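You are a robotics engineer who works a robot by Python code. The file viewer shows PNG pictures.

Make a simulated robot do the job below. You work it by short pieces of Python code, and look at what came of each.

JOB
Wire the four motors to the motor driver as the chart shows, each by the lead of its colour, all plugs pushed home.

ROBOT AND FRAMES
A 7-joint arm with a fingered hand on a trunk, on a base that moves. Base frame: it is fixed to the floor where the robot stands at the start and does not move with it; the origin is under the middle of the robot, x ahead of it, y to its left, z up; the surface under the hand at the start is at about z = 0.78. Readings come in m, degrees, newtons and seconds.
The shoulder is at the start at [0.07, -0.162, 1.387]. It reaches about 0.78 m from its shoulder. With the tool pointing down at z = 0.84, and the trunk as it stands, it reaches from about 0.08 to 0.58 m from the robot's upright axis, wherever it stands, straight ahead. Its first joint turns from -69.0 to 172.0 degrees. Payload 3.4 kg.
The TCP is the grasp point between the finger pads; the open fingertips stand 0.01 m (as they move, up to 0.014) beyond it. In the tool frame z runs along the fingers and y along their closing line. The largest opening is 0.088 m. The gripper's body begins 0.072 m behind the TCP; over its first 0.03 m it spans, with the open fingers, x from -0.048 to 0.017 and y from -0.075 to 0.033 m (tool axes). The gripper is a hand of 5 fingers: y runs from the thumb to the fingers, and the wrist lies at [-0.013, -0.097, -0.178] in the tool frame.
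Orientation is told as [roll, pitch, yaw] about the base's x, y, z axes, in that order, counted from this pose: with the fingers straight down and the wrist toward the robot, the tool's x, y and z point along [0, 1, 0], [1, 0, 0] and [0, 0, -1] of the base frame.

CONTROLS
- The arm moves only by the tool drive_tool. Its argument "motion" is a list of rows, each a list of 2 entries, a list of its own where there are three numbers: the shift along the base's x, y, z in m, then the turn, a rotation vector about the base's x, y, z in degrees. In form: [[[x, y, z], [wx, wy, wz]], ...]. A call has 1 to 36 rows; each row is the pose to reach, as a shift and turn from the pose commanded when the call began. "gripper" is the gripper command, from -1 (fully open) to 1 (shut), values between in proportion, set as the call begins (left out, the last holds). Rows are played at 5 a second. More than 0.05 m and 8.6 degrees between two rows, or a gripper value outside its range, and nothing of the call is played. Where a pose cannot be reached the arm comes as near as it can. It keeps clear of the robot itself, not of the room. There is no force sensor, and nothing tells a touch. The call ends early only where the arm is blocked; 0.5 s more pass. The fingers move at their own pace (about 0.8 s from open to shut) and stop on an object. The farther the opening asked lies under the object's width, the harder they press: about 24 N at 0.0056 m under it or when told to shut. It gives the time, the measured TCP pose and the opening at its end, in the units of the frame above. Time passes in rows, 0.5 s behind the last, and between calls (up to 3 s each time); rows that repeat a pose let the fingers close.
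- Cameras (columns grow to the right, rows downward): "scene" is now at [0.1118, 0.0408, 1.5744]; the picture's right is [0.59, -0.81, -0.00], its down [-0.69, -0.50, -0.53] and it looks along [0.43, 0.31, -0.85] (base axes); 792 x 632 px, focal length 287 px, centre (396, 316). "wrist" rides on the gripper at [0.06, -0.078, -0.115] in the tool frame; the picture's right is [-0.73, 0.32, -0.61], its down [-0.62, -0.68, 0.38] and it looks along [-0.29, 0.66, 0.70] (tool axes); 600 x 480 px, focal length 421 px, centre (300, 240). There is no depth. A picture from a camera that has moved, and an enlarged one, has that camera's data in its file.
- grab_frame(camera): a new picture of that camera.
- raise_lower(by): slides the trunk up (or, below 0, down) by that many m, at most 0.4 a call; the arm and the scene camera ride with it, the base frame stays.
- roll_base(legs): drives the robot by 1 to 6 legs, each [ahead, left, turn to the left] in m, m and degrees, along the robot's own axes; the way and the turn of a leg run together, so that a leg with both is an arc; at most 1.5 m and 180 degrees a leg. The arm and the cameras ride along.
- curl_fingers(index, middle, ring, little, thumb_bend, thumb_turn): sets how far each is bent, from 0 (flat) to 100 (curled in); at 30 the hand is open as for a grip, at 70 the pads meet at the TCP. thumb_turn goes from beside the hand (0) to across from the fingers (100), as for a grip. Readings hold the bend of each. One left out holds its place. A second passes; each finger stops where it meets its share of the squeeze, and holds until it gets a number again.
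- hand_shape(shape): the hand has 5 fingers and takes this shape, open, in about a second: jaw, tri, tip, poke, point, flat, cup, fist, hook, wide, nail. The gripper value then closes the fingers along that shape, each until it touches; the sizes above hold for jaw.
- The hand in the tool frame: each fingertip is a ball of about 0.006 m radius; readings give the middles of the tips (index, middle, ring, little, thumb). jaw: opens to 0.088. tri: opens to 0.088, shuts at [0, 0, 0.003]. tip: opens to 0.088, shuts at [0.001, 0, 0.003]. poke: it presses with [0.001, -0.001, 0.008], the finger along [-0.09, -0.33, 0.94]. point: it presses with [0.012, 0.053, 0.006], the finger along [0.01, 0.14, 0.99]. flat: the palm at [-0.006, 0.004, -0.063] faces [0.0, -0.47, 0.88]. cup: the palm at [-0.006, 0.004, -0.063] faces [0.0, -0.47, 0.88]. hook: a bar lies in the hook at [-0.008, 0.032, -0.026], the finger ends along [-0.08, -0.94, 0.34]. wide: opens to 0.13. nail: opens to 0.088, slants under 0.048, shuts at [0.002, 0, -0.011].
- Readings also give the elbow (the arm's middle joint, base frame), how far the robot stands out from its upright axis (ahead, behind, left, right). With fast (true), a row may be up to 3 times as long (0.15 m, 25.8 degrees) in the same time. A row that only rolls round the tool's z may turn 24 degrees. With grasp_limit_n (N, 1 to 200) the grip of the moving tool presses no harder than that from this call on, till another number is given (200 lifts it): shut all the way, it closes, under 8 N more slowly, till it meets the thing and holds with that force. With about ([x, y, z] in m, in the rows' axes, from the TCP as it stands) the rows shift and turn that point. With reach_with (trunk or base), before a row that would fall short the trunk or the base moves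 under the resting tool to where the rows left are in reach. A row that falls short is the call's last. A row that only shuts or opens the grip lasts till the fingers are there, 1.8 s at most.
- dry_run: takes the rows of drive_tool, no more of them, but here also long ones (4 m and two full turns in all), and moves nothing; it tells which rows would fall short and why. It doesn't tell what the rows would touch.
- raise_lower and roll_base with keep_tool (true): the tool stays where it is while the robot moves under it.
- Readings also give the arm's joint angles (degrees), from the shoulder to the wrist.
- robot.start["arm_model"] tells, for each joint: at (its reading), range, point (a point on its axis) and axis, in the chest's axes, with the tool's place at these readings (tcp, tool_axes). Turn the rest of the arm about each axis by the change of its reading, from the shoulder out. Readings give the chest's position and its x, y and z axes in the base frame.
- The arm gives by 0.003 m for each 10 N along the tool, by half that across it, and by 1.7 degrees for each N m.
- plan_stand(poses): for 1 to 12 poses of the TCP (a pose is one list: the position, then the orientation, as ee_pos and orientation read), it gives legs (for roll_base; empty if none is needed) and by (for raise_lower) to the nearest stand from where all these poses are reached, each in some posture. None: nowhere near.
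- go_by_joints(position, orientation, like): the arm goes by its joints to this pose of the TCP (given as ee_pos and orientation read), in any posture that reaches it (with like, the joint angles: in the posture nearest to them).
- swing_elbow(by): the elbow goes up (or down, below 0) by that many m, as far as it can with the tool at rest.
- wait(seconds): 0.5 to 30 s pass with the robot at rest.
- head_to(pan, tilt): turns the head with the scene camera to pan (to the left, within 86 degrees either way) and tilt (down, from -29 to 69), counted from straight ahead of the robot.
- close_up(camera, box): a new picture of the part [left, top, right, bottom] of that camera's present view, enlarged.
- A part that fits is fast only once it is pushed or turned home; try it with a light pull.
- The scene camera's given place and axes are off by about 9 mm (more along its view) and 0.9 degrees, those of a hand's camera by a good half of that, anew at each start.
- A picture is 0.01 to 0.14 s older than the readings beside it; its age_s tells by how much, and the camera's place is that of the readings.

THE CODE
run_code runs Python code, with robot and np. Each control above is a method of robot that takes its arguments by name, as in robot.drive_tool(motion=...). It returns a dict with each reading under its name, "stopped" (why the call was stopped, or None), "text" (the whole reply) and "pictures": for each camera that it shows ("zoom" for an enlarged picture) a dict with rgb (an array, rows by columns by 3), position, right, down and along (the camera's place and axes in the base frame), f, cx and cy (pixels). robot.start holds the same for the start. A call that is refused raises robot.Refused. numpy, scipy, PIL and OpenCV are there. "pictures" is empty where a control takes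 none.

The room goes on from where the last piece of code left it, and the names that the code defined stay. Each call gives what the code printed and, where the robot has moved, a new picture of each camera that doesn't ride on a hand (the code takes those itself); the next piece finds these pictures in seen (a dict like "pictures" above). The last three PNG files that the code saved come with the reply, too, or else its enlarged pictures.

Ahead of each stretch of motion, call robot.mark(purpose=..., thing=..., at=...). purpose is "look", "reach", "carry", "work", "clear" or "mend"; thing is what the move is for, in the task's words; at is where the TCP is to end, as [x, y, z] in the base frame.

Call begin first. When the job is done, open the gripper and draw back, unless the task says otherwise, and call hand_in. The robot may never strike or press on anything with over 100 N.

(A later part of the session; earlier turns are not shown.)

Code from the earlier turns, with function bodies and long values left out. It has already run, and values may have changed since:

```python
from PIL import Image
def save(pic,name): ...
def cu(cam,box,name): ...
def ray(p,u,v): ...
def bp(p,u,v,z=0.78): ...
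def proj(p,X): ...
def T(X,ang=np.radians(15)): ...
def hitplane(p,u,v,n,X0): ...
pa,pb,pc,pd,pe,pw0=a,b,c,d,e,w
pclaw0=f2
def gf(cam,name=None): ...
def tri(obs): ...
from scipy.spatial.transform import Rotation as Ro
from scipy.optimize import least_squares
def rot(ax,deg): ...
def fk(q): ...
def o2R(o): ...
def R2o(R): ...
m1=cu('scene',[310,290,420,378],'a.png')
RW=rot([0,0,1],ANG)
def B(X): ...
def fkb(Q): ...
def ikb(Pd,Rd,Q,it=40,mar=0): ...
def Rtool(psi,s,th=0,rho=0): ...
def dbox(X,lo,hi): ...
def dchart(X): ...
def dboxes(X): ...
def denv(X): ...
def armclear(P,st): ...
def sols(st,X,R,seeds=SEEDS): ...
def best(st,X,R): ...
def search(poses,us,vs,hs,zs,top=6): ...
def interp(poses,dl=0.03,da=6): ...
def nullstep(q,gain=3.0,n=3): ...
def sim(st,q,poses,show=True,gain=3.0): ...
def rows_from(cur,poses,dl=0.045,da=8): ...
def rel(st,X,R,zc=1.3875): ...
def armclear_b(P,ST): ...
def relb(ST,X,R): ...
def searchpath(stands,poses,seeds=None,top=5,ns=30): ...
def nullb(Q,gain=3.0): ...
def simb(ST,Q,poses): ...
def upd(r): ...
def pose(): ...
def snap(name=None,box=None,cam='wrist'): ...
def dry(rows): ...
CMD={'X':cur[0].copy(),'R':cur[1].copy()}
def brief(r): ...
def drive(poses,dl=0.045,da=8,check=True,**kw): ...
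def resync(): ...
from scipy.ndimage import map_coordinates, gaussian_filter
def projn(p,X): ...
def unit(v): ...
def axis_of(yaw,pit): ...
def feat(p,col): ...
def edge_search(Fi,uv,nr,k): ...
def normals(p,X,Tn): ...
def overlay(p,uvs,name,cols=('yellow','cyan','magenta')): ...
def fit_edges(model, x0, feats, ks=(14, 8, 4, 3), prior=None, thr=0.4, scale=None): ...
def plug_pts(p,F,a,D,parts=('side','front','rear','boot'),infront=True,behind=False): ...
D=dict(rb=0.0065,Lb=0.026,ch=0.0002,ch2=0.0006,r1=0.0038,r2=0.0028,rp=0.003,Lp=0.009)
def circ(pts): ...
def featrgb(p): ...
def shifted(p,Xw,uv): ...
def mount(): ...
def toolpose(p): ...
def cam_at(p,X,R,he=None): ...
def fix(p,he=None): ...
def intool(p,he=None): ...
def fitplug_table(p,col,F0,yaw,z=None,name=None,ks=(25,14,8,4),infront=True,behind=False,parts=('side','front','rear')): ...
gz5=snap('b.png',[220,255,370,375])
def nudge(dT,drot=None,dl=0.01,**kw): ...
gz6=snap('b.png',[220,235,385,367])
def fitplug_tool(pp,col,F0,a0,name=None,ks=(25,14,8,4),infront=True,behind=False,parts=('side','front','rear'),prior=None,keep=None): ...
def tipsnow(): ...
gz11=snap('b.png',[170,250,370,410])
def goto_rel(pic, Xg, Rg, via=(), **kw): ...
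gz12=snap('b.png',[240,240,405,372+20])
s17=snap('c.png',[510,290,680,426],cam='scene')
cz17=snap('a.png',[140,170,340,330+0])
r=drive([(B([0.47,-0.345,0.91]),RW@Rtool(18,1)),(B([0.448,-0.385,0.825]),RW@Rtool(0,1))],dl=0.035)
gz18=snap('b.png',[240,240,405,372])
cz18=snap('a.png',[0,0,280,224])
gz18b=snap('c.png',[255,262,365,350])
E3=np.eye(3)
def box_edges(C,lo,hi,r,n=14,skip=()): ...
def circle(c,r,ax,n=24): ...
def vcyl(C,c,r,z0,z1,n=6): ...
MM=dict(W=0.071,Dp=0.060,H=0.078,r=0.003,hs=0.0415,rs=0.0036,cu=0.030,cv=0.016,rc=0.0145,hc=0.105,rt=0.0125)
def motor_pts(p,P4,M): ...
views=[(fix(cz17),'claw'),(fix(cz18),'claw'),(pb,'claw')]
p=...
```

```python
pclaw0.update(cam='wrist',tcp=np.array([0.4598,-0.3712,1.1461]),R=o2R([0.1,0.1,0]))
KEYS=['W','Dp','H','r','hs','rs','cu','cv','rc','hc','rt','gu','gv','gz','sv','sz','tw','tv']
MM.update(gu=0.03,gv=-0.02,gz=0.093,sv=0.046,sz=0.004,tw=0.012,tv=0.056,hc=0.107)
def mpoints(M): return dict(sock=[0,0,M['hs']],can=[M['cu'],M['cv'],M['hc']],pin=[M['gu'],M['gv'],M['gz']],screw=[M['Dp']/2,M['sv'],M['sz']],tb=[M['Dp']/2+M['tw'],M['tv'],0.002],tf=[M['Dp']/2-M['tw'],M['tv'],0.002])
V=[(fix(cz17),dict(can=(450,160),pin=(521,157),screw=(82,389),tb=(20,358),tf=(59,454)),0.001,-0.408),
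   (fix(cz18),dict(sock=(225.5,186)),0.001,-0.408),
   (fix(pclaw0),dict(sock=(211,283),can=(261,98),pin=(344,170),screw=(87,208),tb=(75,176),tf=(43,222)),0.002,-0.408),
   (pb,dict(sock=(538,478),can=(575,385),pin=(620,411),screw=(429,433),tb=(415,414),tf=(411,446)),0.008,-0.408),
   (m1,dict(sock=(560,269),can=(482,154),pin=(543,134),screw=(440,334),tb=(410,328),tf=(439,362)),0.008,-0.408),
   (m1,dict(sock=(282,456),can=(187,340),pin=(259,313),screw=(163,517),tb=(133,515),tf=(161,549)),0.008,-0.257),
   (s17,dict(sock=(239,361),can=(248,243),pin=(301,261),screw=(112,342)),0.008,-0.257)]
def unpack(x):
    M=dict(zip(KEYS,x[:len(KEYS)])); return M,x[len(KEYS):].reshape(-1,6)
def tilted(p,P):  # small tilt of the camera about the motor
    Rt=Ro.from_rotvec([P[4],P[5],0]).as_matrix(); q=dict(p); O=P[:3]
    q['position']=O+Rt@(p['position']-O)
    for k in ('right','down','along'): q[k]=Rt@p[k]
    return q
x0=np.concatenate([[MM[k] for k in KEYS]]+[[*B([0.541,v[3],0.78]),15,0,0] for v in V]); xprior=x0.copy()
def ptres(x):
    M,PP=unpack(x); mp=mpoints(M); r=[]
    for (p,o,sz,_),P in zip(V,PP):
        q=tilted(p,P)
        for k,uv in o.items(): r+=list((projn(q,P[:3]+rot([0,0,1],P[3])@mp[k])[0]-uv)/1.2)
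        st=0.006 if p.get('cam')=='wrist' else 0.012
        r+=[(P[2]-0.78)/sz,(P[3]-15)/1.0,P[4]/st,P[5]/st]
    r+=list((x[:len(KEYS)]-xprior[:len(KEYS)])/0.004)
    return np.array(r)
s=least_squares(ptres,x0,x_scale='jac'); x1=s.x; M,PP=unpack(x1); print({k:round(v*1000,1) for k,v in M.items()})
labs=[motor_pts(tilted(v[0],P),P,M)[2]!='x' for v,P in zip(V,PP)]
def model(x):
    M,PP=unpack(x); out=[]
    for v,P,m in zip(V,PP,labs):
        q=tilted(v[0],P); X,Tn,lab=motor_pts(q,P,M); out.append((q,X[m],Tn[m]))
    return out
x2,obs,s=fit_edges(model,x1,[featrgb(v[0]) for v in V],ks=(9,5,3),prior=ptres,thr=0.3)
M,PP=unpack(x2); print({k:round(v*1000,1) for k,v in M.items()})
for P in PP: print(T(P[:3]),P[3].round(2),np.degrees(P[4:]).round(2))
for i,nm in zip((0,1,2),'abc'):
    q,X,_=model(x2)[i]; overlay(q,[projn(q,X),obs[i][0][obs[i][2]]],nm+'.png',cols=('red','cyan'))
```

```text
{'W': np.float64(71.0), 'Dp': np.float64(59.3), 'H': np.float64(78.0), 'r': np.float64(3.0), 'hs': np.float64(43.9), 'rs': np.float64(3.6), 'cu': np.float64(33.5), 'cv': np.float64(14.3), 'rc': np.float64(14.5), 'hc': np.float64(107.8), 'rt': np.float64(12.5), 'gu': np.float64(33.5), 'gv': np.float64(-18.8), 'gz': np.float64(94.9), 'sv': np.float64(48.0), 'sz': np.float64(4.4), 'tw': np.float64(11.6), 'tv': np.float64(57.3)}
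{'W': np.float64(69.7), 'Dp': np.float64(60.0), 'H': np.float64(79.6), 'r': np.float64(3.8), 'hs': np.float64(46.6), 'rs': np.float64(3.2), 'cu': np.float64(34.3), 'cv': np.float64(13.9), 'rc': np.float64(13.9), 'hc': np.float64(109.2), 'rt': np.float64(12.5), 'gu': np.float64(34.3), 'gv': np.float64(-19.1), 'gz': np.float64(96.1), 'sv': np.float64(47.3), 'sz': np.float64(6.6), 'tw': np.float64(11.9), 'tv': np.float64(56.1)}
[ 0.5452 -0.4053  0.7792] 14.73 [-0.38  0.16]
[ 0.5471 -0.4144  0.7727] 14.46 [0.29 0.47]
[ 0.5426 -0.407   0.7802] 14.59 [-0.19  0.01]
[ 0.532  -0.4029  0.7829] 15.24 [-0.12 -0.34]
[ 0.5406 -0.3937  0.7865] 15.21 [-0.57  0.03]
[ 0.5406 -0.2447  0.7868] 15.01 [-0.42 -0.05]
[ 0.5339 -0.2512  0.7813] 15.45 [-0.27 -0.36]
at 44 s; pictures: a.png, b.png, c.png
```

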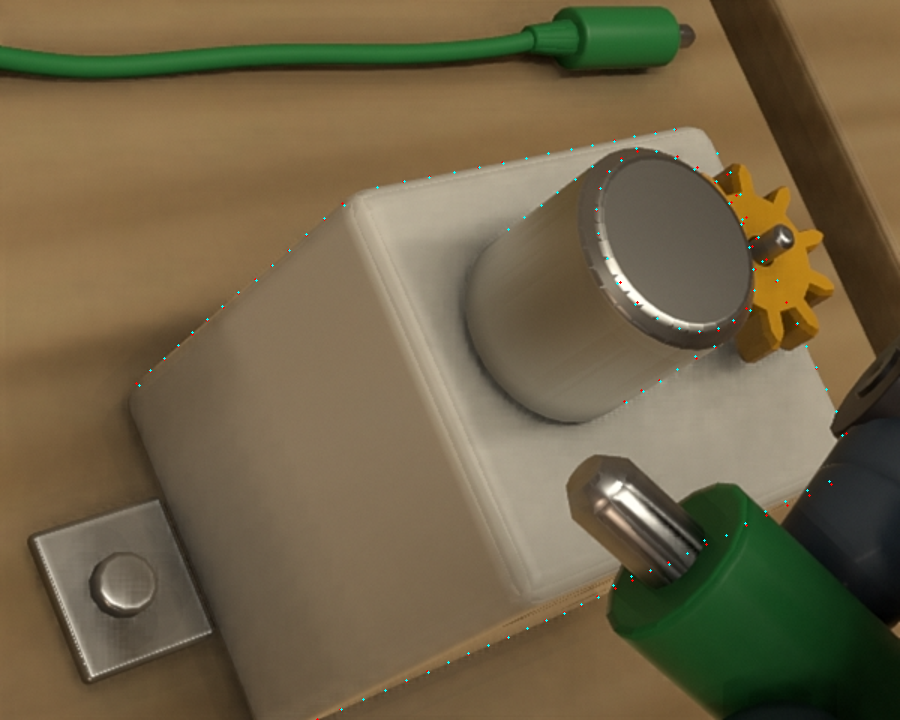

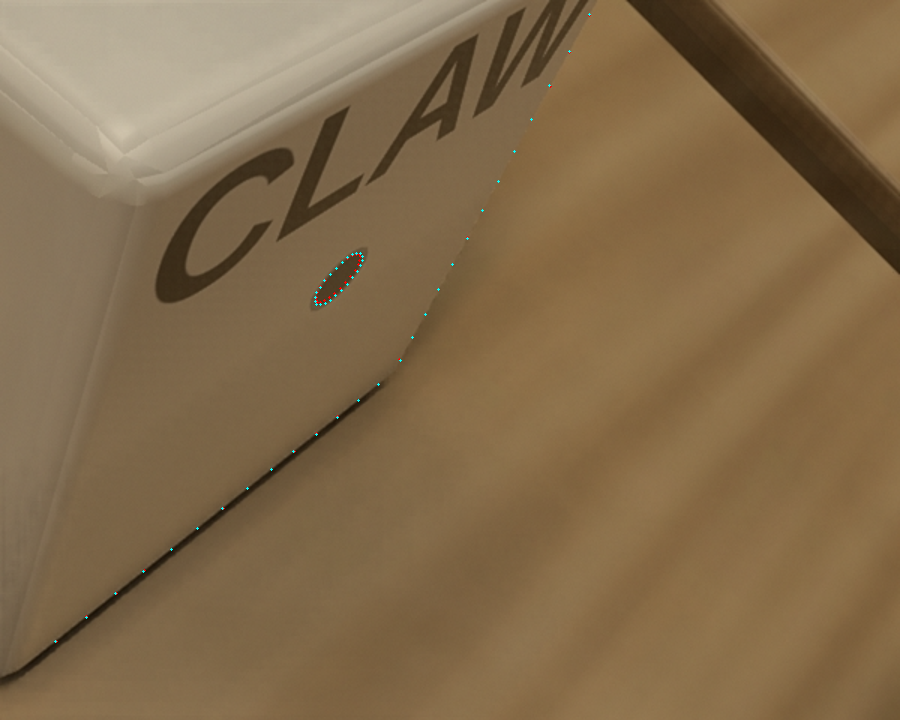

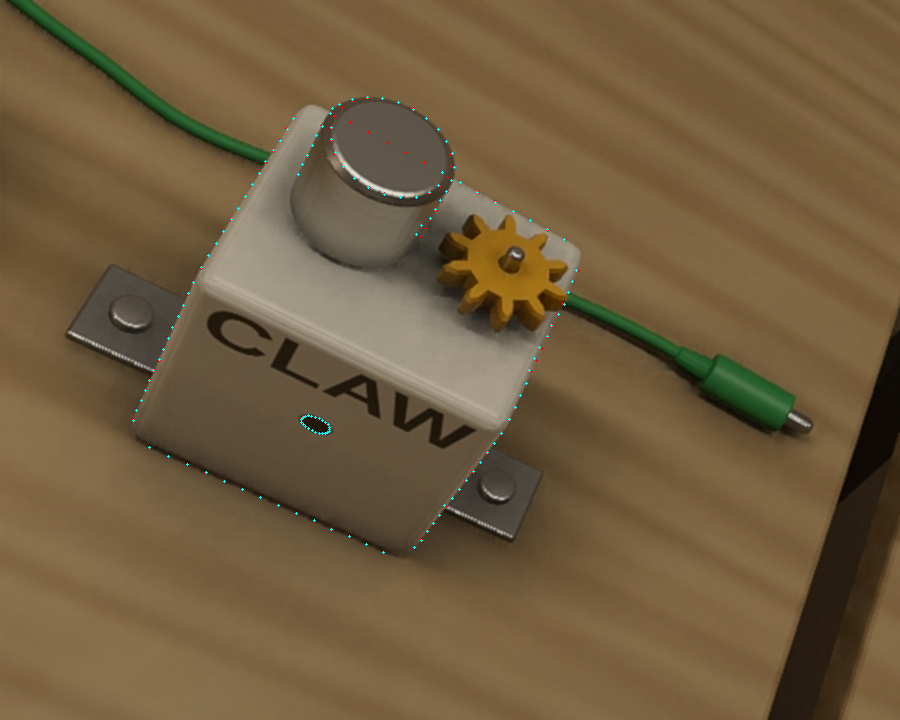

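```python
def ptres2(x):
    M,PP=unpack(x); return np.concatenate([ptres(x),[(M['W']-0.07)/0.0001,(M['Dp']-0.06)/0.0001]])
labs=[np.array([(l!='x' and l!='u-z-') for l in motor_pts(tilted(v[0],P),P,M)[2]]) for v,P in zip(V,PP)]
labs[1]=motor_pts(tilted(V[1][0],PP[1]),PP[1],M)[2]=='sock'
x3=x2.copy(); x3[len(KEYS)+6:len(KEYS)+9]=bp(V[1][0],225.5,186,0.826)-[0,0,0.0466]
x3,obs,s=fit_edges(model,x3,[featrgb(v[0]) for v in V],ks=(4,3),prior=ptres2,thr=0.3)
M,PP=unpack(x3); print({k:round(float(v)*1000,1) for k,v in M.items()})
for P in PP: print(T(P[:3]+[0,0,M['hs']]),P[3].round(2),np.degrees(P[4:]).round(2))
def rectify(p,P,vr=(0.036,-0.036),zr=(0.08,0.035),res=0.0001):
    vs=np.arange(vr[0],vr[1],-res); zs=np.arange(zr[0],zr[1],-res); Vv,Zz=np.meshgrid(vs,zs)
    X=np.stack([0*Vv,Vv,Zz],-1).reshape(-1,3)@rot([0,0,1],P[3]).T+P[:3]; uv=projn(p,X)
    g_=p['rgb'].astype(np.float32).mean(2)
    return map_coordinates(g_,[uv[:,1]-0.5,uv[:,0]-0.5],order=1,cval=np.nan).reshape(Vv.shape)
ims=[rectify(tilted(V[i][0],PP[i]),PP[i]) for i in (2,3,1)]
def nrm(a): 
    lo,hi=np.nanpercentile(a,[3,80]); return np.nan_to_num(np.clip((a-lo)/(hi-lo),0,1.2)/1.2,nan=0.8)
Image.fromarray((np.vstack([nrm(a) for a in ims])*255).astype(np.uint8)).save('a.png')
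Image.fromarray((np.stack([nrm(a) for a in ims],-1)*255).astype(np.uint8)).save('b.png')
```

```text
{'W': 70.0, 'Dp': 60.1, 'H': 78.0, 'r': 3.8, 'hs': 44.7, 'rs': 3.2, 'cu': 34.3, 'cv': 13.9, 'rc': 13.9, 'hc': 108.0, 'rt': 12.5, 'gu': 34.4, 'gv': -19.2, 'gz': 94.5, 'sv': 47.5, 'sz': 4.7, 'tw': 11.6, 'tv': 56.8}
[ 0.5452 -0.4055  0.8252] 14.7 [-0.31  0.21]
[ 0.544  -0.4066  0.8275] 13.5 [ 0.01 -0.04]
[ 0.5438 -0.4071  0.8249] 14.62 [-0.22  0.08]
[ 0.5341 -0.4049  0.8261] 15.35 [ 0.02 -0.06]
[ 0.5428 -0.3954  0.8296] 15.19 [-0.45  0.37]
[ 0.5429 -0.2457  0.8298] 15.03 [-0.34  0.19]
[ 0.5354 -0.2527  0.8256] 15.51 [-0.13 -0.16]
at 44 s; pictures: a.png, b.png
```

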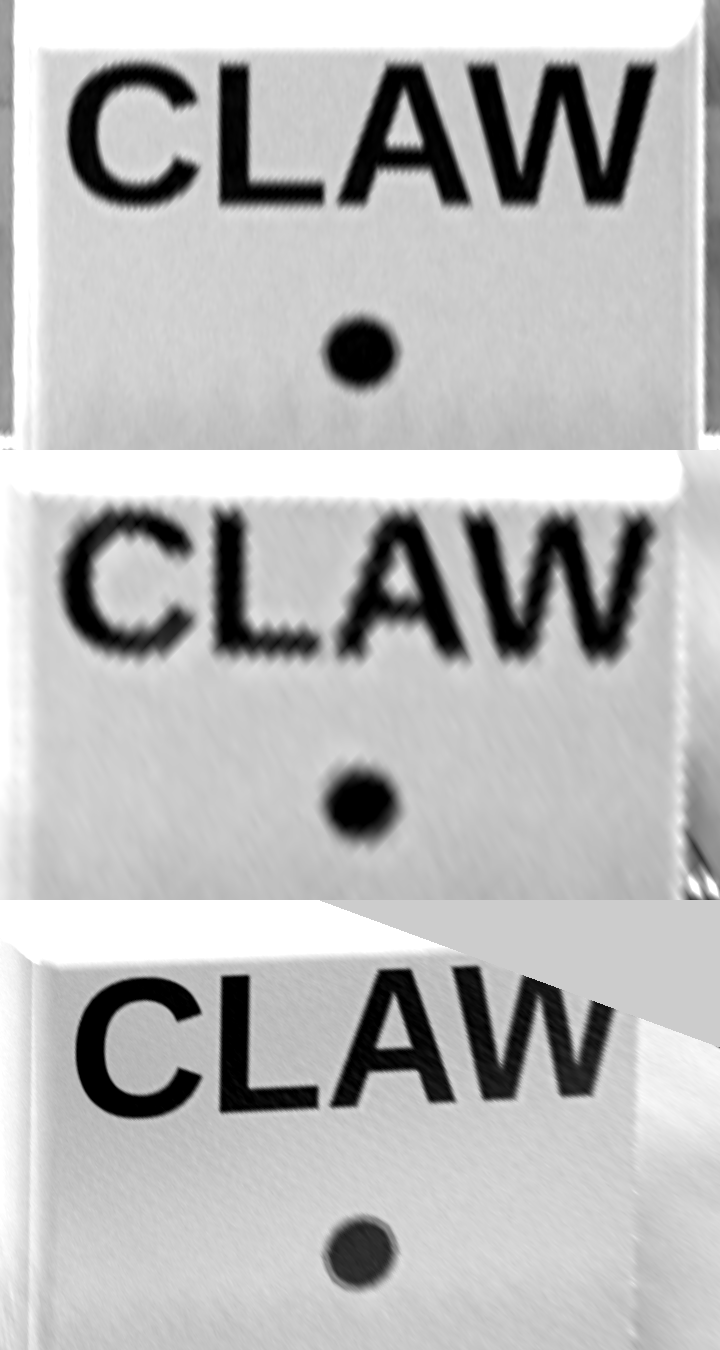

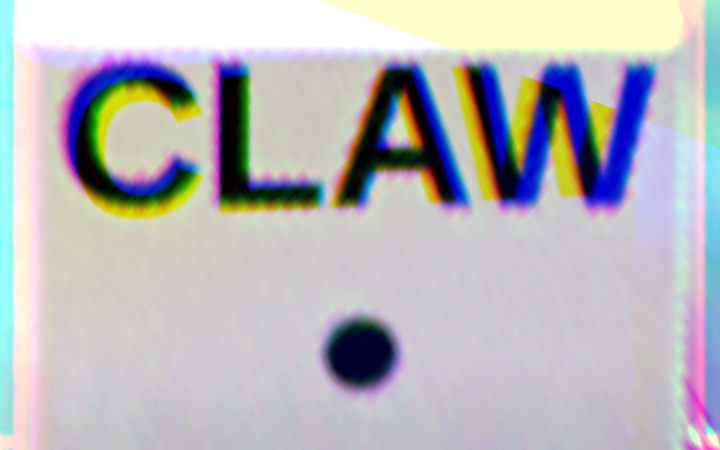

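```python
MM=dict(M); MM.update(H=0.078,hs=0.045,hc=0.108,Dp=0.06,W=0.07); dzm=0.045-M['hs']
TPL={}
def make_tpl(p,P,vr=(0.031,-0.031),zr=(0.0745,0.040),res=0.0002):
    a=nrm(rectify(p,P,vr,zr,res)); return dict(im=a,vr=vr,zr=zr,res=res)
Pt=PP[2].copy(); Pt[2]-=dzm
TPL['claw']=make_tpl(tilted(V[2][0],Pt),Pt)
def align_face(p,P0,tpl,name=None,syaw=1.0,stilt=0.004,sig=(6,3,1.5)):
    x=np.array([*P0[:4],0,0],float)
    for sg in sig:
        Tm=gaussian_filter(tpl['im'],sg)
        m0=np.isfinite(rectify(tilted(p,x),x,tpl['vr'],tpl['zr'],tpl['res'])); m0=gaussian_filter(m0.astype(float),6)>0.99
        def res(x):
            a=rectify(tilted(p,x),x,tpl['vr'],tpl['zr'],tpl['res']); a=np.nan_to_num(a,nan=np.nanmedian(a)); a=gaussian_filter(a,sg)[m0]
            yy,xx=np.nonzero(m0); A_=np.stack([a,np.ones_like(a),yy,xx],1); cf=np.linalg.lstsq(A_,Tm[m0],rcond=None)[0]
            return np.concatenate([(A_@cf-Tm[m0])[::7]*3,[(x[3]-P0[3])/syaw,x[4]/stilt,x[5]/stilt]])
        s=least_squares(res,x,x_scale=[1e-3,1e-3,1e-3,0.5,0.005,0.005],diff_step=None,jac=lambda x:np.stack([(res(x+d)-res(x-d))/(2*np.abs(d).sum()) for d in np.diag([2e-5,2e-5,2e-5,0.01,1e-4,1e-4])],1),max_nfev=25); x=s.x
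    if name:
        a=nrm(rectify(tilted(p,x),x,tpl['vr'],tpl['zr'],tpl['res'])); Image.fromarray((np.stack([a,tpl['im'],tpl['im']],-1)*255).astype(np.uint8)).resize((a.shape[1]*2,a.shape[0]*2)).save(name)
    return x,s.cost
p=fix(cz18); P18,cost=align_face(p,[*(bp(p,225.5,186,0.825)-[0,0,0.045]),14.7],TPL['claw'],'a.png'); print(T(P18[:3]+[0,0,0.045]),P18[3],np.degrees(P18[4:]),cost)
# pin size from the plug lying on the table
p=intool(gz12); F12=np.array([0.0169,0.0002,-0.0101]); a12=unit([1,0.0102,0])
def pinring(p,F,a,s,r,n=24):
    b1=unit(np.cross(a,[0,0,1])); b2=np.cross(a,b1); t=np.linspace(0,2*np.pi,n,endpoint=False)[:,None]; return F+a*s+r*(np.cos(t)*b1+np.sin(t)*b2)
overlay(p,[projn(p,np.vstack([pinring(p,F12,a12,0,0.00275),pinring(p,F12,a12,0.0075,0.00275)])),projn(p,pinring(p,F12,a12,0.0095,0.0015)),projn(p,pinring(p,F12,a12,0,0.0062))],'b.png')
F,a,e=fitplug_tool(gz18b,'green',[0.0166,-0.0023,-0.0102],[1,0.016,-0.07],ks=(10,6,4)); print(F,a,e); p=intool(gz18b)
overlay(p,[projn(p,np.vstack([pinring(p,F,a,0,0.00275),pinring(p,F,a,0.0075,0.00275)])),projn(p,pinring(p,F,a,0.0095,0.0015)),projn(p,pinring(p,F,a,0,0.0062))],'c.png')
```

```text
[ 0.5447 -0.4084  0.825 ] 14.510407623644637 [ 0.2259 -0.1636] 59.014909187877784
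[ 0.0161 -0.0016 -0.0092] [ 0.9981  0.0297 -0.0544] 0.42417438818343384
at 44 s; pictures: a.png, b.png, c.png
```

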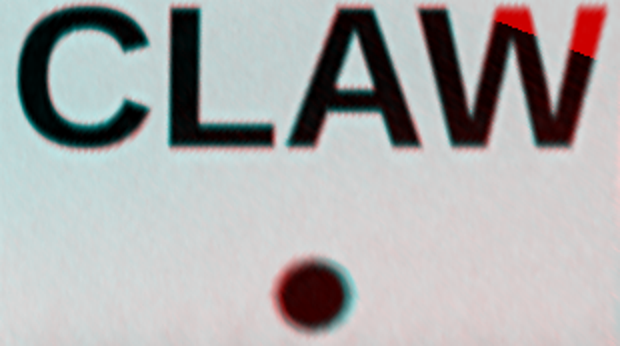

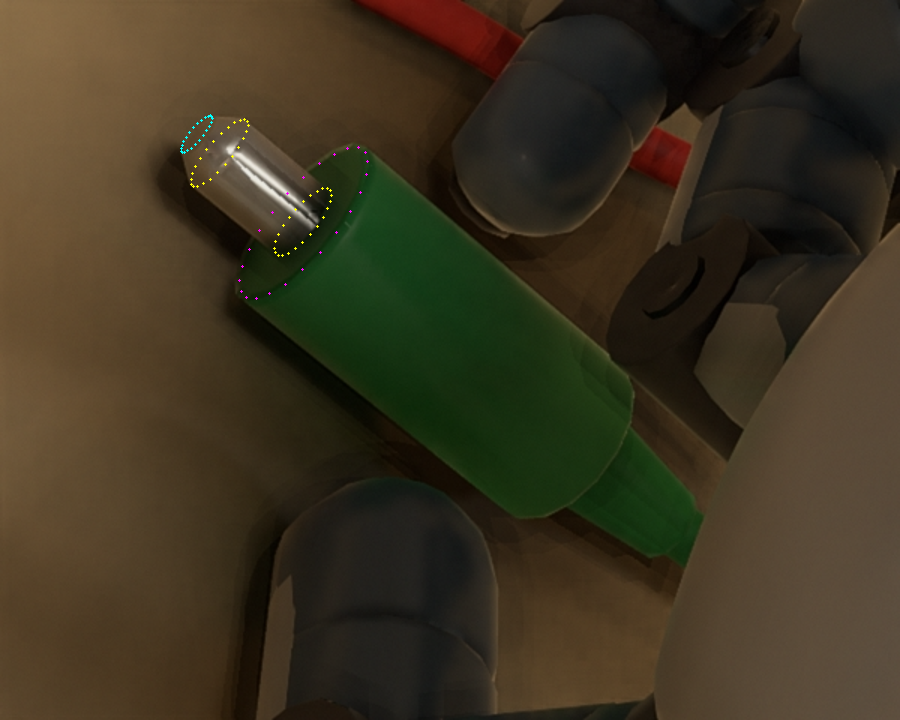

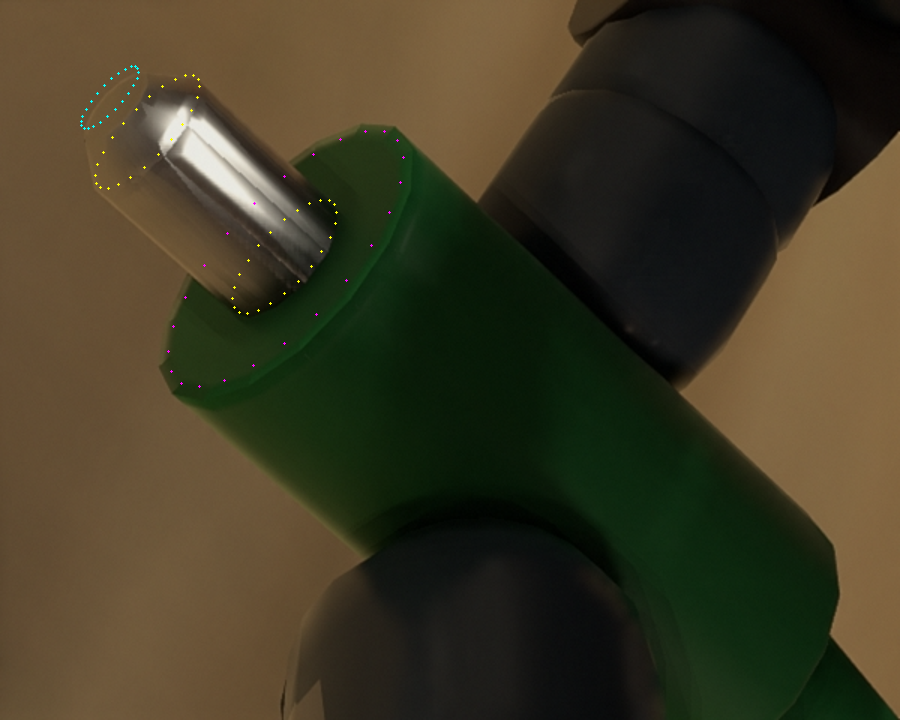

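```python
def plug_pts2(p,F,a,D,infront=True,behind=False):
    C=np.array(p['position']); w_=(C-F)-((C-F)@a)*a; dist=np.linalg.norm(w_); e1=w_/dist; e2=np.cross(a,e1)
    pts=[];tan=[];lab=[]
    def side(s0,s1,r0,r1,n,name):
        for sg in (1,-1):
            s=np.linspace(s0,s1,n)[:,None]; r=np.linspace(r0,r1,n)[:,None]; k=(r1-r0)/(s1-s0)
            cs=np.clip((r+k*((C-F)@a-s))/dist,-1,1); dv=cs*e1+sg*np.sqrt(1-cs*cs)*e2
            pts.append(F+a*s+r*dv); tan.append(a+k*dv); lab.extend([name+('+' if sg>0 else '-')]*n)
    def arc(s,r,a0,a1,n,name):
        t=np.radians(np.linspace(a0,a1,n))[:,None]
        pts.append(F+a*s+r*(np.cos(t)*e1+np.sin(t)*e2)); tan.append(-np.sin(t)*e1+np.cos(t)*e2); lab.extend([name]*n)
    side(-0.0015,-D['Lb']+0.0025,D['rb'],D['rb'],22,'side')
    if infront:
        arc(0,D['rf'],105,140,8,'far'); arc(0,D['rf'],220,255,8,'far'); arc(D['sn'],D['rf'],-70,70,16,'near')
        arc(0,D['rp'],-60,60,8,'pinbase'); arc(D['Lp'],D['rt'],130,230,8,'tip')
    else:
        arc(-0.0004,D['rb'],-75,75,16,'near'); arc(D['Lp'],D['rt'],-50,50,8,'tip')
    if not behind: arc(-D['Lb'],D['rb']-D['ch2'],-75,-45,8,'rear-'); arc(-D['Lb'],D['rb']-D['ch2'],45,75,8,'rear+'); arc(-D['Lb'],D['rb']-D['ch2'],-30,30,6,'rear0')
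    else: arc(-D['Lb'],D['rb']-D['ch2'],100,125,6,'rear+'); arc(-D['Lb'],D['rb']-D['ch2'],235,260,6,'rear-'); arc(-D['Lb'],D['rb']-D['ch2'],-60,60,10,'rear0')
    side(0.002,D['Lp']-0.003,D['rp'],D['rp'],8,'pin'); side(-D['Lb']-0.003,-D['Lb']-0.008,D['r1'],D['r2'],6,'boot')
    return np.vstack(pts),np.vstack(tan),np.array(lab)
D.update(rf=0.0063,sn=-0.0002,rp=0.00275,Lp=0.009,rt=0.0015,r1=0.0036,r2=0.0029)
DK=['rb','Lb','rf','sn','rp','Lp','rt','r1','r2']
cal=[(fix(gz11),F11:=bp(fix(gz11),126,268,0.7865),93.4)]
for pp in (gz12,): 
    Xt,Rt=toolpose(pp); cal.append((fix(pp),Xt+Rt@F12,np.degrees(np.arctan2(*(Rt@a12)[[1,0]]))))
p=fix(gz5); cal.append((p,bp(p,160,192,0.7865),102.6)); p=fix(gz6); Fq=bp(p,192,238,0.7865); cal.append((p,Fq,102.6))
ini=[]
for p,F,yw in cal:
    F,yw,e=fitplug_table(p,'green',F,yw); ini+=[*F,np.radians(yw)]; print(T(F),yw)
def model(x):
    D2=dict(D,**dict(zip(DK,x[:9]))); return [(c_[0],)+plug_pts2(c_[0],P[:3],axis_of(P[3],0),D2)[:2] for c_,P in zip(cal,x[9:].reshape(-1,4))]
x,obs,s=fit_edges(model,[D[k] for k in DK]+ini,[featrgb(c_[0]) for c_ in cal],ks=(6,4,3),prior=lambda x:np.array([(x[1]-0.026)/2e-5]),thr=0.25)
print(dict(zip(DK,(x[:9]*1000).round(2))),x[9:].reshape(-1,4)); D.update(dict(zip(DK,x[:9])))
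q,X,_=model(x)[1]; overlay(q,[projn(q,X),obs[1][0][obs[1][2]]],'a.png')
```

```text
[0.6748 0.1661 0.7863] 93.43013073670843
[0.6738 0.1665 0.7868] 93.28532890659112
[0.6609 0.1676 0.7866] 102.62600926610233
[0.6618 0.1681 0.7866] 102.51224890391092
{'rb': np.float64(6.5), 'Lb': np.float64(26.0), 'rf': np.float64(6.0), 'sn': np.float64(-0.21), 'rp': np.float64(2.8), 'Lp': np.float64(7.95), 'rt': np.float64(2.81), 'r1': np.float64(3.59), 'r2': np.float64(2.97)} [[0.6085 0.3355 0.7871 1.6281]
 [0.6076 0.3354 0.7869 1.6285]
 [0.5947 0.3332 0.7871 1.7892]
 [0.5955 0.3339 0.7869 1.788 ]]
at 44 s; pictures: a.png
```

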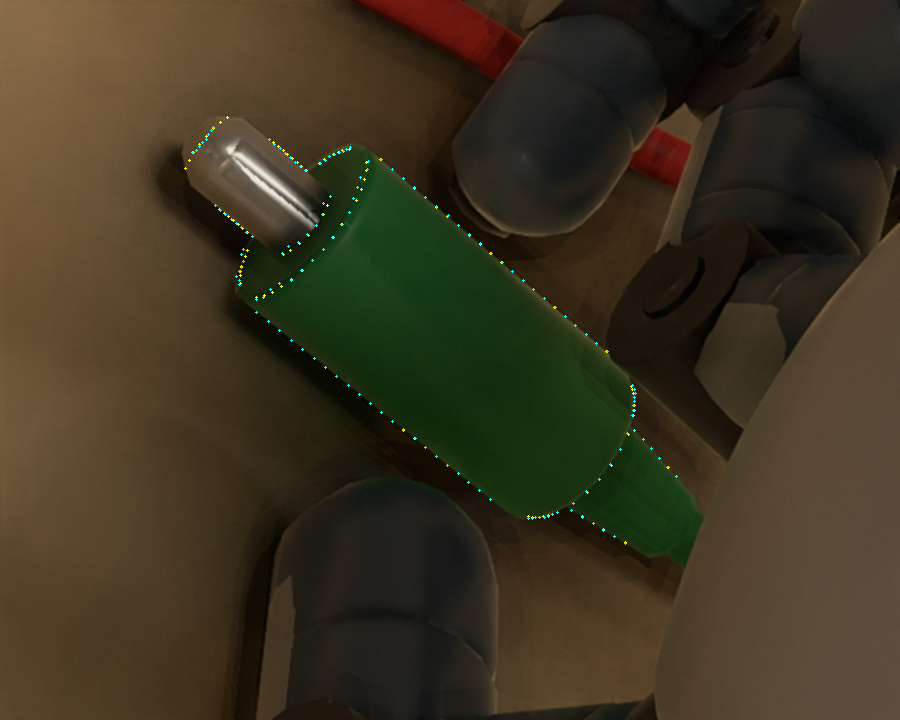

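```python
x[5]=0.0087; x[6]=0.0017
x,obs,s=fit_edges(model,x,[featrgb(c_[0]) for c_ in cal],ks=(4,3),prior=lambda x:np.array([(x[1]-0.026)/2e-5,(x[6]-0.0017)/1e-5]),thr=0.25)
D.update(dict(zip(DK,x[:9]))); print(dict(zip(DK,(x[:9]*1000).round(2))))
def fit_inhand(pp,col,F0,a0,name=None,ks=(12,8,5,3),infront=True,behind=False,ypri=0.0003,hide=None,tips=None):
    p=intool(pp); a0=unit(a0); b1=unit(np.cross(a0,[0,0,1])); b2=np.cross(a0,b1)
    tp=pp['tips'] if tips is None else tips; mid=0.5*(tp[0]+tp[4])
    ax=lambda x:unit(a0+x[3]*b1+x[4]*b2)
    X,Tn,lab=plug_pts2(p,np.array(F0),a0,D,infront,behind); uv=projn(p,X); m=np.ones(len(X),bool)
    # points hidden by the thumb's end link
    for c_,rr in [(tp[4],0.0082),(tp[4]+[0,-0.007,-0.003],0.0085),(tp[4]+[0,-0.014,-0.006],0.009)]:
        m&=np.linalg.norm(uv-projn(p,c_)[0],axis=1)>rr*p['f']/((c_-p['position'])@p['along'])
    if hide: m&=~hide(lab,uv)
    def model(x):
        X,Tn,lab=plug_pts2(p,x[:3],ax(x),D,infront,behind); return [(p,X[m],Tn[m])]
    def pr(x):
        a=ax(x); c_=x[:3]+a*((mid-x[:3])@a); return np.array([(c_[1]-mid[1]+0.0002)/ypri*2]) if ypri else np.zeros(1)
    x,obs,s=fit_edges(model,[*F0,0,0],[featrgb(p)],ks=ks,prior=pr,thr=0.25)
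    if name: overlay(p,[projn(p,model(x)[0][1]),obs[0][0][obs[0][2]]],name)
    a=ax(x); c_=x[:3]+a*((mid-x[:3])@a)
    print('F',x[:3],'a',a,'yaw/pitch',np.degrees([np.arctan2(a[1],abs(a[0])),np.arcsin(-a[2])]).round(1),'axis at pinch - mid',(c_-mid)*1000,'med',np.median(abs(s.fun)).round(2))
    return x[:3],a
for a0 in ([1,0.016,-0.07],[1,-0.02,-0.12],[1,-0.05,-0.16]):
    Fh,ah=fit_inhand(gz18,'green',np.array([0.0023,-0.003,-0.0098])+0.0143*unit(a0),a0,'a.png')
fit_inhand(gz18,'green',Fh,ah,ypri=0); fit_inhand(gz18b,'green',Fh,ah,'b.png');
```

```text
{'rb': np.float64(6.49), 'Lb': np.float64(26.0), 'rf': np.float64(5.97), 'sn': np.float64(-0.22), 'rp': np.float64(2.8), 'Lp': np.float64(8.34), 'rt': np.float64(1.7), 'r1': np.float64(3.59), 'r2': np.float64(2.97)}
F [ 0.0169 -0.003  -0.011 ] a [ 0.9956 -0.0027 -0.0933] yaw/pitch [-0.2  5.4] axis at pinch - mid [ 0.1002 -0.0686  1.072 ] med 0.56
F [ 0.0169 -0.003  -0.0111] a [ 0.9956 -0.0026 -0.0932] yaw/pitch [-0.1  5.3] axis at pinch - mid [ 0.0983 -0.0848  1.0531] med 0.56
F [ 0.0169 -0.003  -0.0111] a [ 0.9956 -0.0026 -0.0932] yaw/pitch [-0.2  5.3] axis at pinch - mid [ 0.0976 -0.092   1.0454] med 0.55
F [ 0.0169 -0.003  -0.011 ] a [ 0.9957 -0.0021 -0.0926] yaw/pitch [-0.1  5.3] axis at pinch - mid [ 0.1035 -0.0346  1.1137] med 0.58
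F [ 0.017  -0.0031 -0.0112] a [ 0.9956 -0.0015 -0.0941] yaw/pitch [-0.1  5.4] axis at pinch - mid [ 0.0855 -0.2012  0.9074] med 0.65
at 44 s; pictures: a.png, b.png
```

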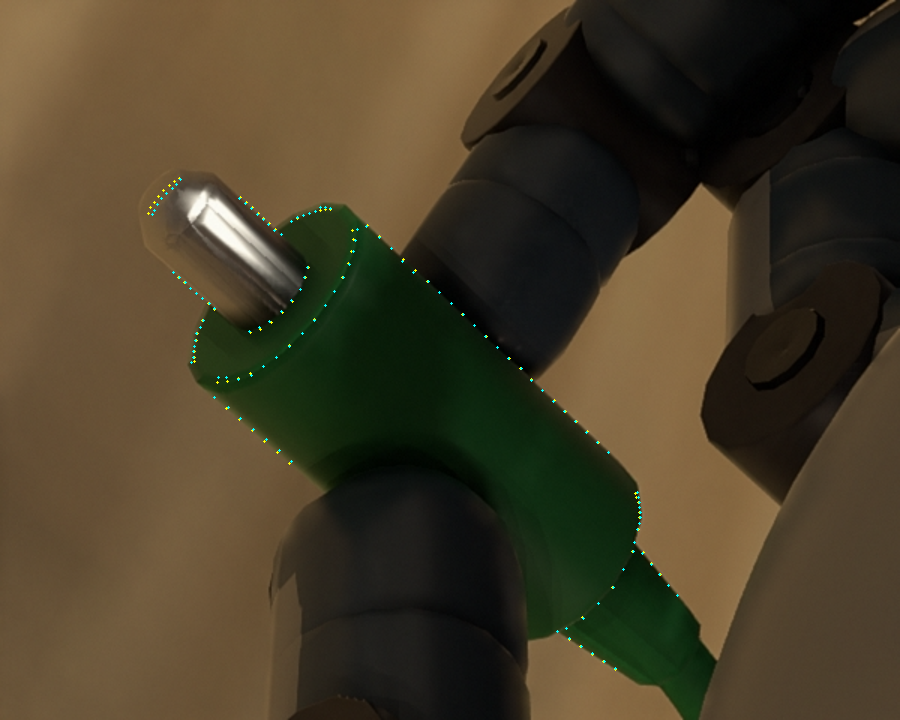

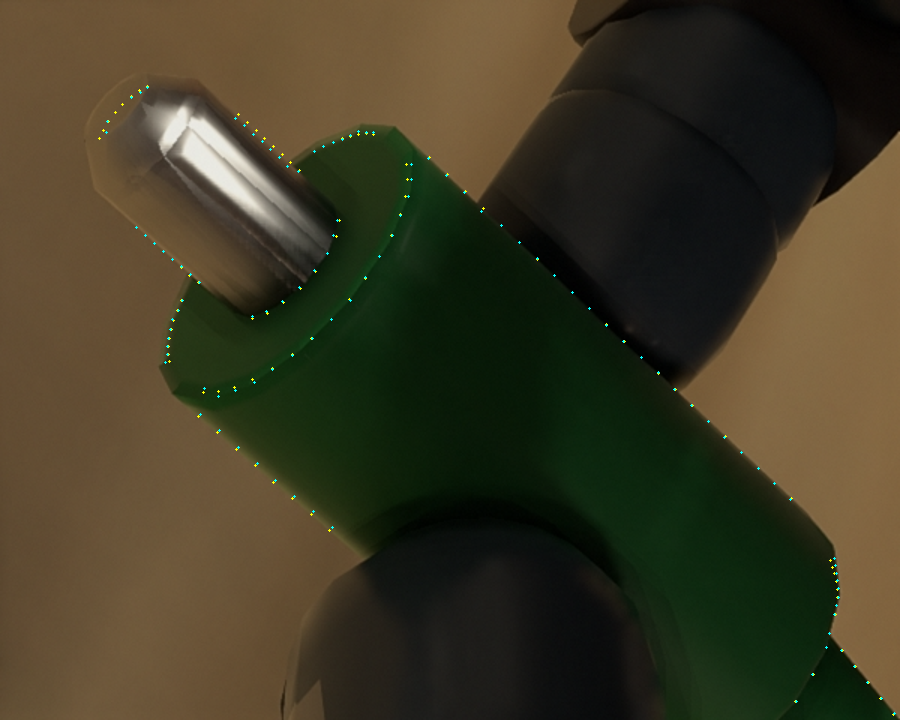

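```python
D['Lp']=0.0088; LP=0.009
def align_rot(R,ah,n):
    v=R@ah; w_=np.cross(v,n); s=np.linalg.norm(w_)
    return R if s<1e-9 else Ro.from_rotvec(w_/s*np.arctan2(s,v@n)).as_matrix()@R
def ins_pose(S,n,R,Fh,ah,gap):
    Rg=align_rot(R,ah,n); return S-gap*n-Rg@(Fh+LP*ah),Rg
S=P18[:3]+[0,0,0.045]; nS=axis_of(np.radians(14.6),0)
Xg,Rg=ins_pose(S,nS,toolpose(gz18)[1],Fh,ah,0.015); Xv,_=ins_pose(S,nS,Rg,Fh,ah,0.03); print(T(Xg),R2o(Rg))
r=goto_rel(gz18,Xg,Rg,via=[(Xv,Rg)],dl=0.02,da=3); print(r['fingertips'])
w19=snap('a.png'); gz19=snap('b.png',[240,240,405,372])
```

```text
[ 0.5028 -0.4111  0.8156] [ -5.3493  -0.0163 -75.5495]
t 44.9 stopped None tcp(T) [ 0.5029 -0.4114  0.8158] ori [-5.2, 0.0, -75.6] w 0.0066 q [9.9, 77.6, -67.8, 53.2, 67.8, -48.4, 116.3]
   elbow(T) [ 0.3413 -0.2485  1.1919] base [-0.0018, 0.1055, 45.3] chest z 1.2806 bend [74.0, 100.0, 100.0, 100.0, 50.0, 100.0]
[[0.0025, 0.0077, -0.0105], [-0.0071, -0.0018, -0.048], [-0.0202, -0.0035, -0.0542], [-0.0313, -0.0048, -0.0578], [0.0021, -0.0135, -0.011]]
at 45 s; pictures: scene, a.png, b.png
```

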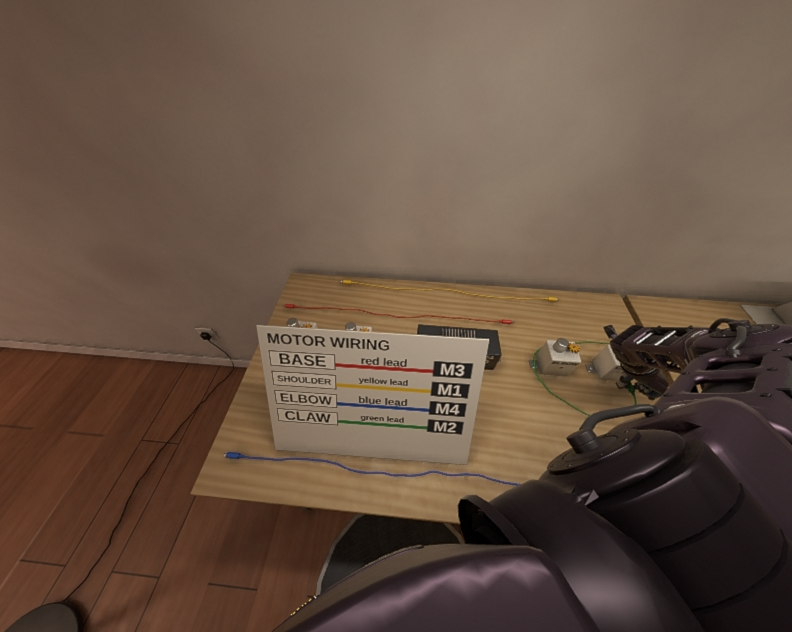

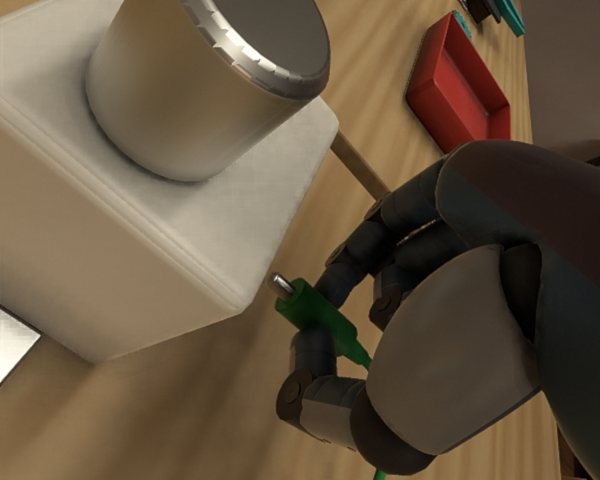

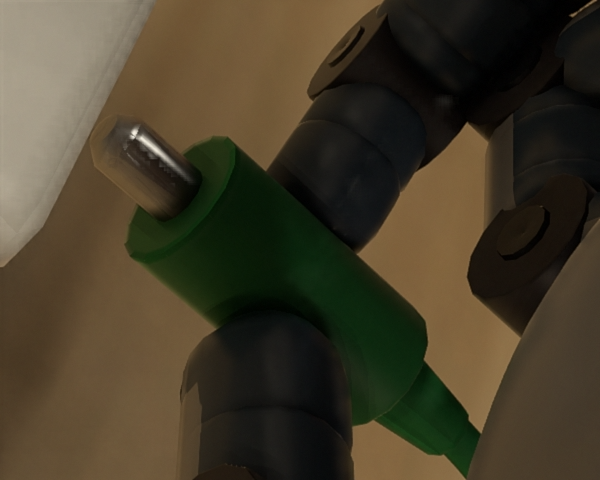

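```python
def fit_motor(pp,P0,name=None,ks=(10,6,4,3),drop=('x','u-z-','cantop'),hide=None,stilt=0.003,syaw=0.3,extra=None,M=None):
    M=M or MM; p=fix(pp) if pp.get('cam')=='wrist' else pp; x0=np.array([*P0[:4],0,0],float)
    X,Tn,lab=motor_pts(p,x0,M); m=~np.isin(lab,drop); uv=projn(p,X)
    if hide: m&=~hide(lab,uv)
    def model(x):
        q=tilted(p,x); X,Tn,lab=motor_pts(q,x,M); return [(q,X[m],Tn[m])]
    def pr(x):
        r=[(x[3]-P0[3])/syaw,x[4]/stilt,x[5]/stilt]
        if extra:
            for k,uv in extra.items(): r+=list((projn(tilted(p,x),x[:3]+rot([0,0,1],x[3])@mpoints(M)[k])[0]-uv)/1.5)
        return np.array(r)
    x,obs,s=fit_edges(model,x0,[featrgb(p)],ks=ks,prior=pr,thr=0.3)
    q,X,_=model(x)[0]
    if name: overlay(q,[projn(q,X),obs[0][0][obs[0][2]]],name,cols=('red','cyan'))
    cov=np.linalg.pinv(s.jac.T@s.jac)
    print('socket(T)',T(x[:3]+[0,0,M['hs']]),'yaw',x[3].round(2),'tilt',np.degrees(x[4:]).round(2),'med',np.median(abs(s.fun)).round(2),'sd mm',(np.sqrt(np.diag(cov))[:3]*1000).round(2))
    Rt=Ro.from_rotvec([x[4],x[5],0]).as_matrix().T
    return x[:3]+Rt@[0,0,M['hs']],Rt@axis_of(np.radians(x[3]),0),x
S19,n19,x19=fit_motor(w19,[*P18[:3],14.6],'a.png',hide=lambda lab,uv:(lab=='v-z+')&(uv[:,1]<100)|(lab=='u+z+'))
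Fh,ah=fit_inhand(gz19,'green',Fh,ah,'b.png')
def report(pp,S,n,Fh,ah):
    Xt,Rt=toolpose(pp); tip=Xt+Rt@(Fh+LP*ah); d=tip-S; l_=np.cross([0,0,1],n); aw=Rt@ah
    print('pin tip vs socket mm: along %.1f left %.1f up %.1f | axis yaw %.1f pitch %.1f'%(1e3*d@n,1e3*d@l_,1e3*d[2],np.degrees(aw@l_),np.degrees(aw[2]-n[2])))
report(w19,S19,n19,Fh,ah); report(w19,S,nS,Fh,ah)
s19=snap('c.png',[580,340,660,404],cam='scene')
```

```text
socket(T) [ 0.5451 -0.4074  0.8254] yaw 15.02 tilt [0.01 0.36] med 0.36 sd mm [0.26 0.39 0.27]
F [ 0.017  -0.0031 -0.0109] a [ 0.9968 -0.0048 -0.0794] yaw/pitch [-0.3  4.6] axis at pinch - mid [ 0.0792 -0.1132  1.0016] med 0.64
pin tip vs socket mm: along -15.7 left -0.6 up -0.1 | axis yaw -0.4 pitch -1.0
pin tip vs socket mm: along -15.5 left 0.5 up 0.2 | axis yaw 0.0 pitch -0.7
at 45 s; pictures: a.png, b.png, c.png
```

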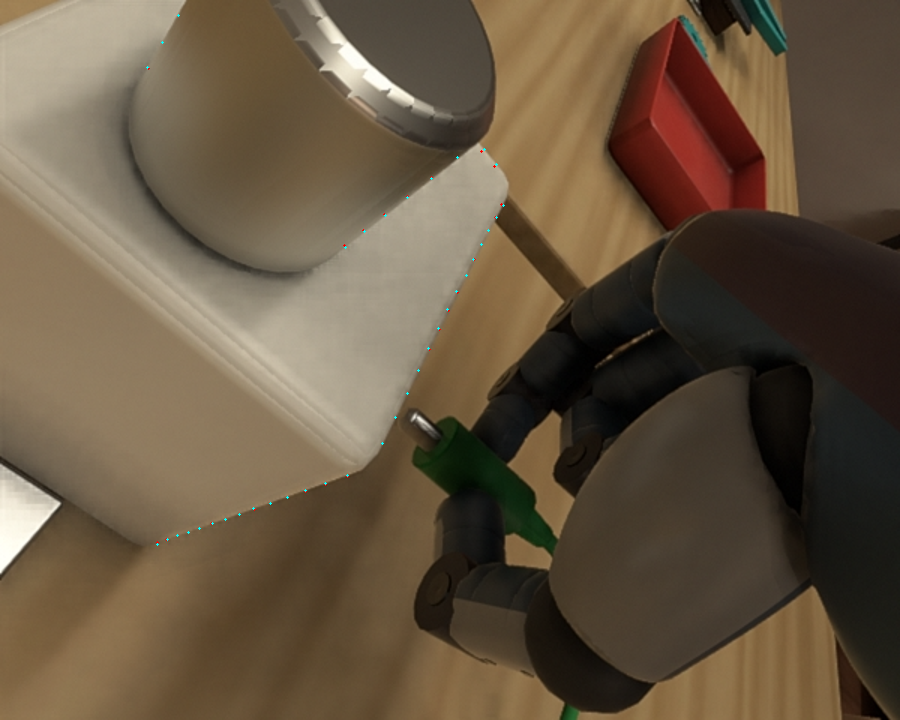

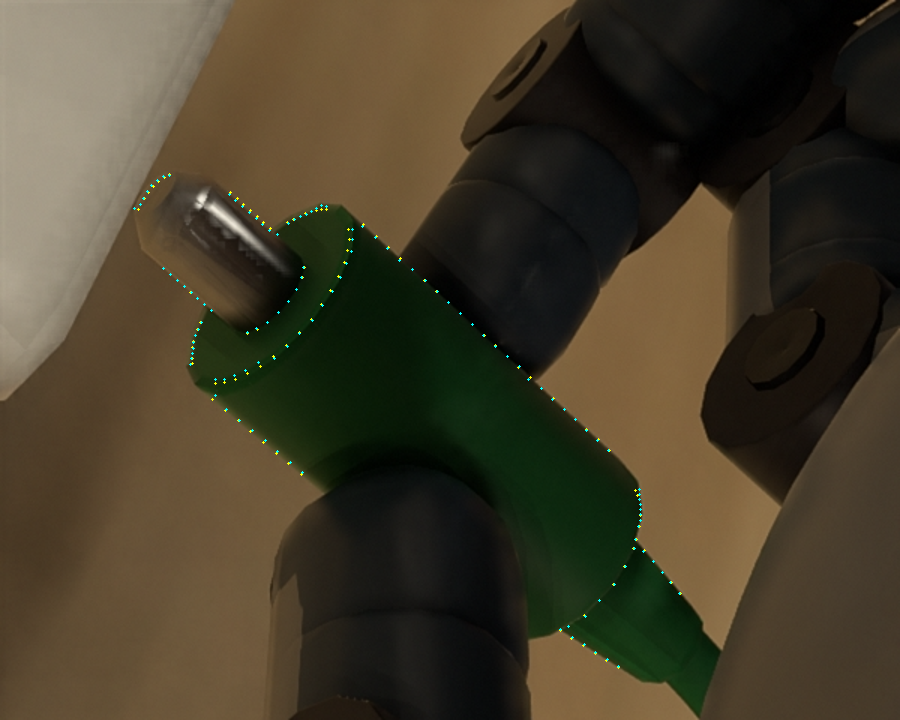

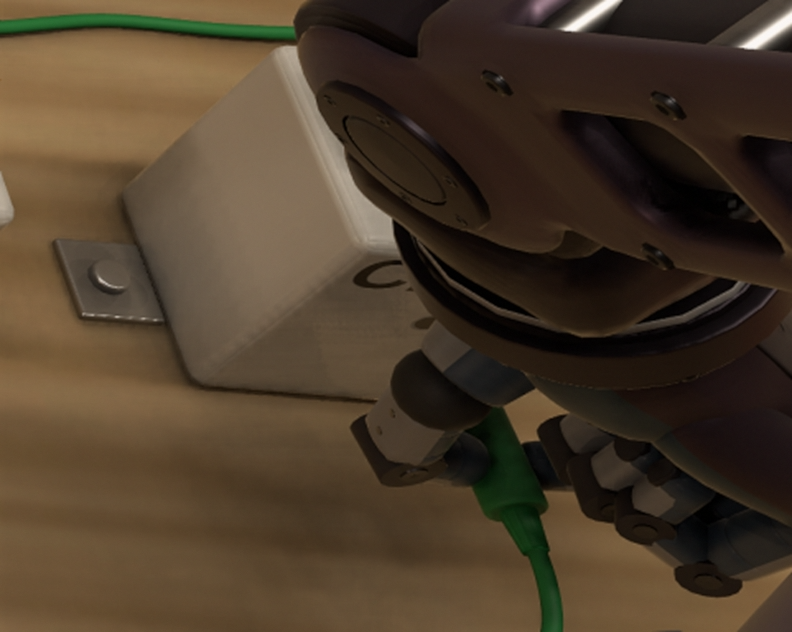

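```python
robot.mark(purpose='work',thing='green plug into the CLAW socket',at=(CMD['X']+0.025*nS).tolist())
r=drive([(CMD['X']+0.010*nS+B([0,0.0002,0]),CMD['R']),(CMD['X']+0.015*nS+B([0,0.0002,0]),CMD['R']),(CMD['X']+0.0175*nS+B([0,0.0002,0]),CMD['R']),(CMD['X']+0.020*nS+B([0,0.0002,0]),CMD['R'])],dl=0.006,check=False); print(r['fingertips'])
w20=snap(); gz20=snap('b.png',[240,240,405,372])
S20,n20,x20=fit_motor(w20,[*x19[:3],14.7],'a.png',hide=lambda lab,uv:(lab=='u+z+'))
report(w20,S20,n20,Fh,ah)
s20=snap('c.png',[580,340,660,404],cam='scene')
```

```text
t 46.1 stopped None tcp(T) [ 0.5221 -0.4111  0.8136] ori [-5.1, 0.0, -75.6] w 0.0065 q [14.0, 73.4, -66.1, 44.4, 68.2, -50.2, 109.1]
   elbow(T) [ 0.3498 -0.2336  1.1711] base [-0.0019, 0.1055, 45.3] chest z 1.2797 bend [74.0, 100.0, 100.0, 100.0, 50.0, 100.0]
[[0.0025, 0.0077, -0.0105], [-0.0071, -0.0018, -0.048], [-0.0202, -0.0035, -0.0542], [-0.0313, -0.0048, -0.0578], [0.0008, -0.0144, -0.0104]]
socket(T) [ 0.5455 -0.4063  0.825 ] yaw 14.64 tilt [-0.47  0.66] med 0.24 sd mm [0.18 0.25 0.16]
pin tip vs socket mm: along 3.3 left -1.9 up -2.1 | axis yaw -0.0 pitch -1.3
at 46 s; pictures: scene, b.png, a.png, c.png
```

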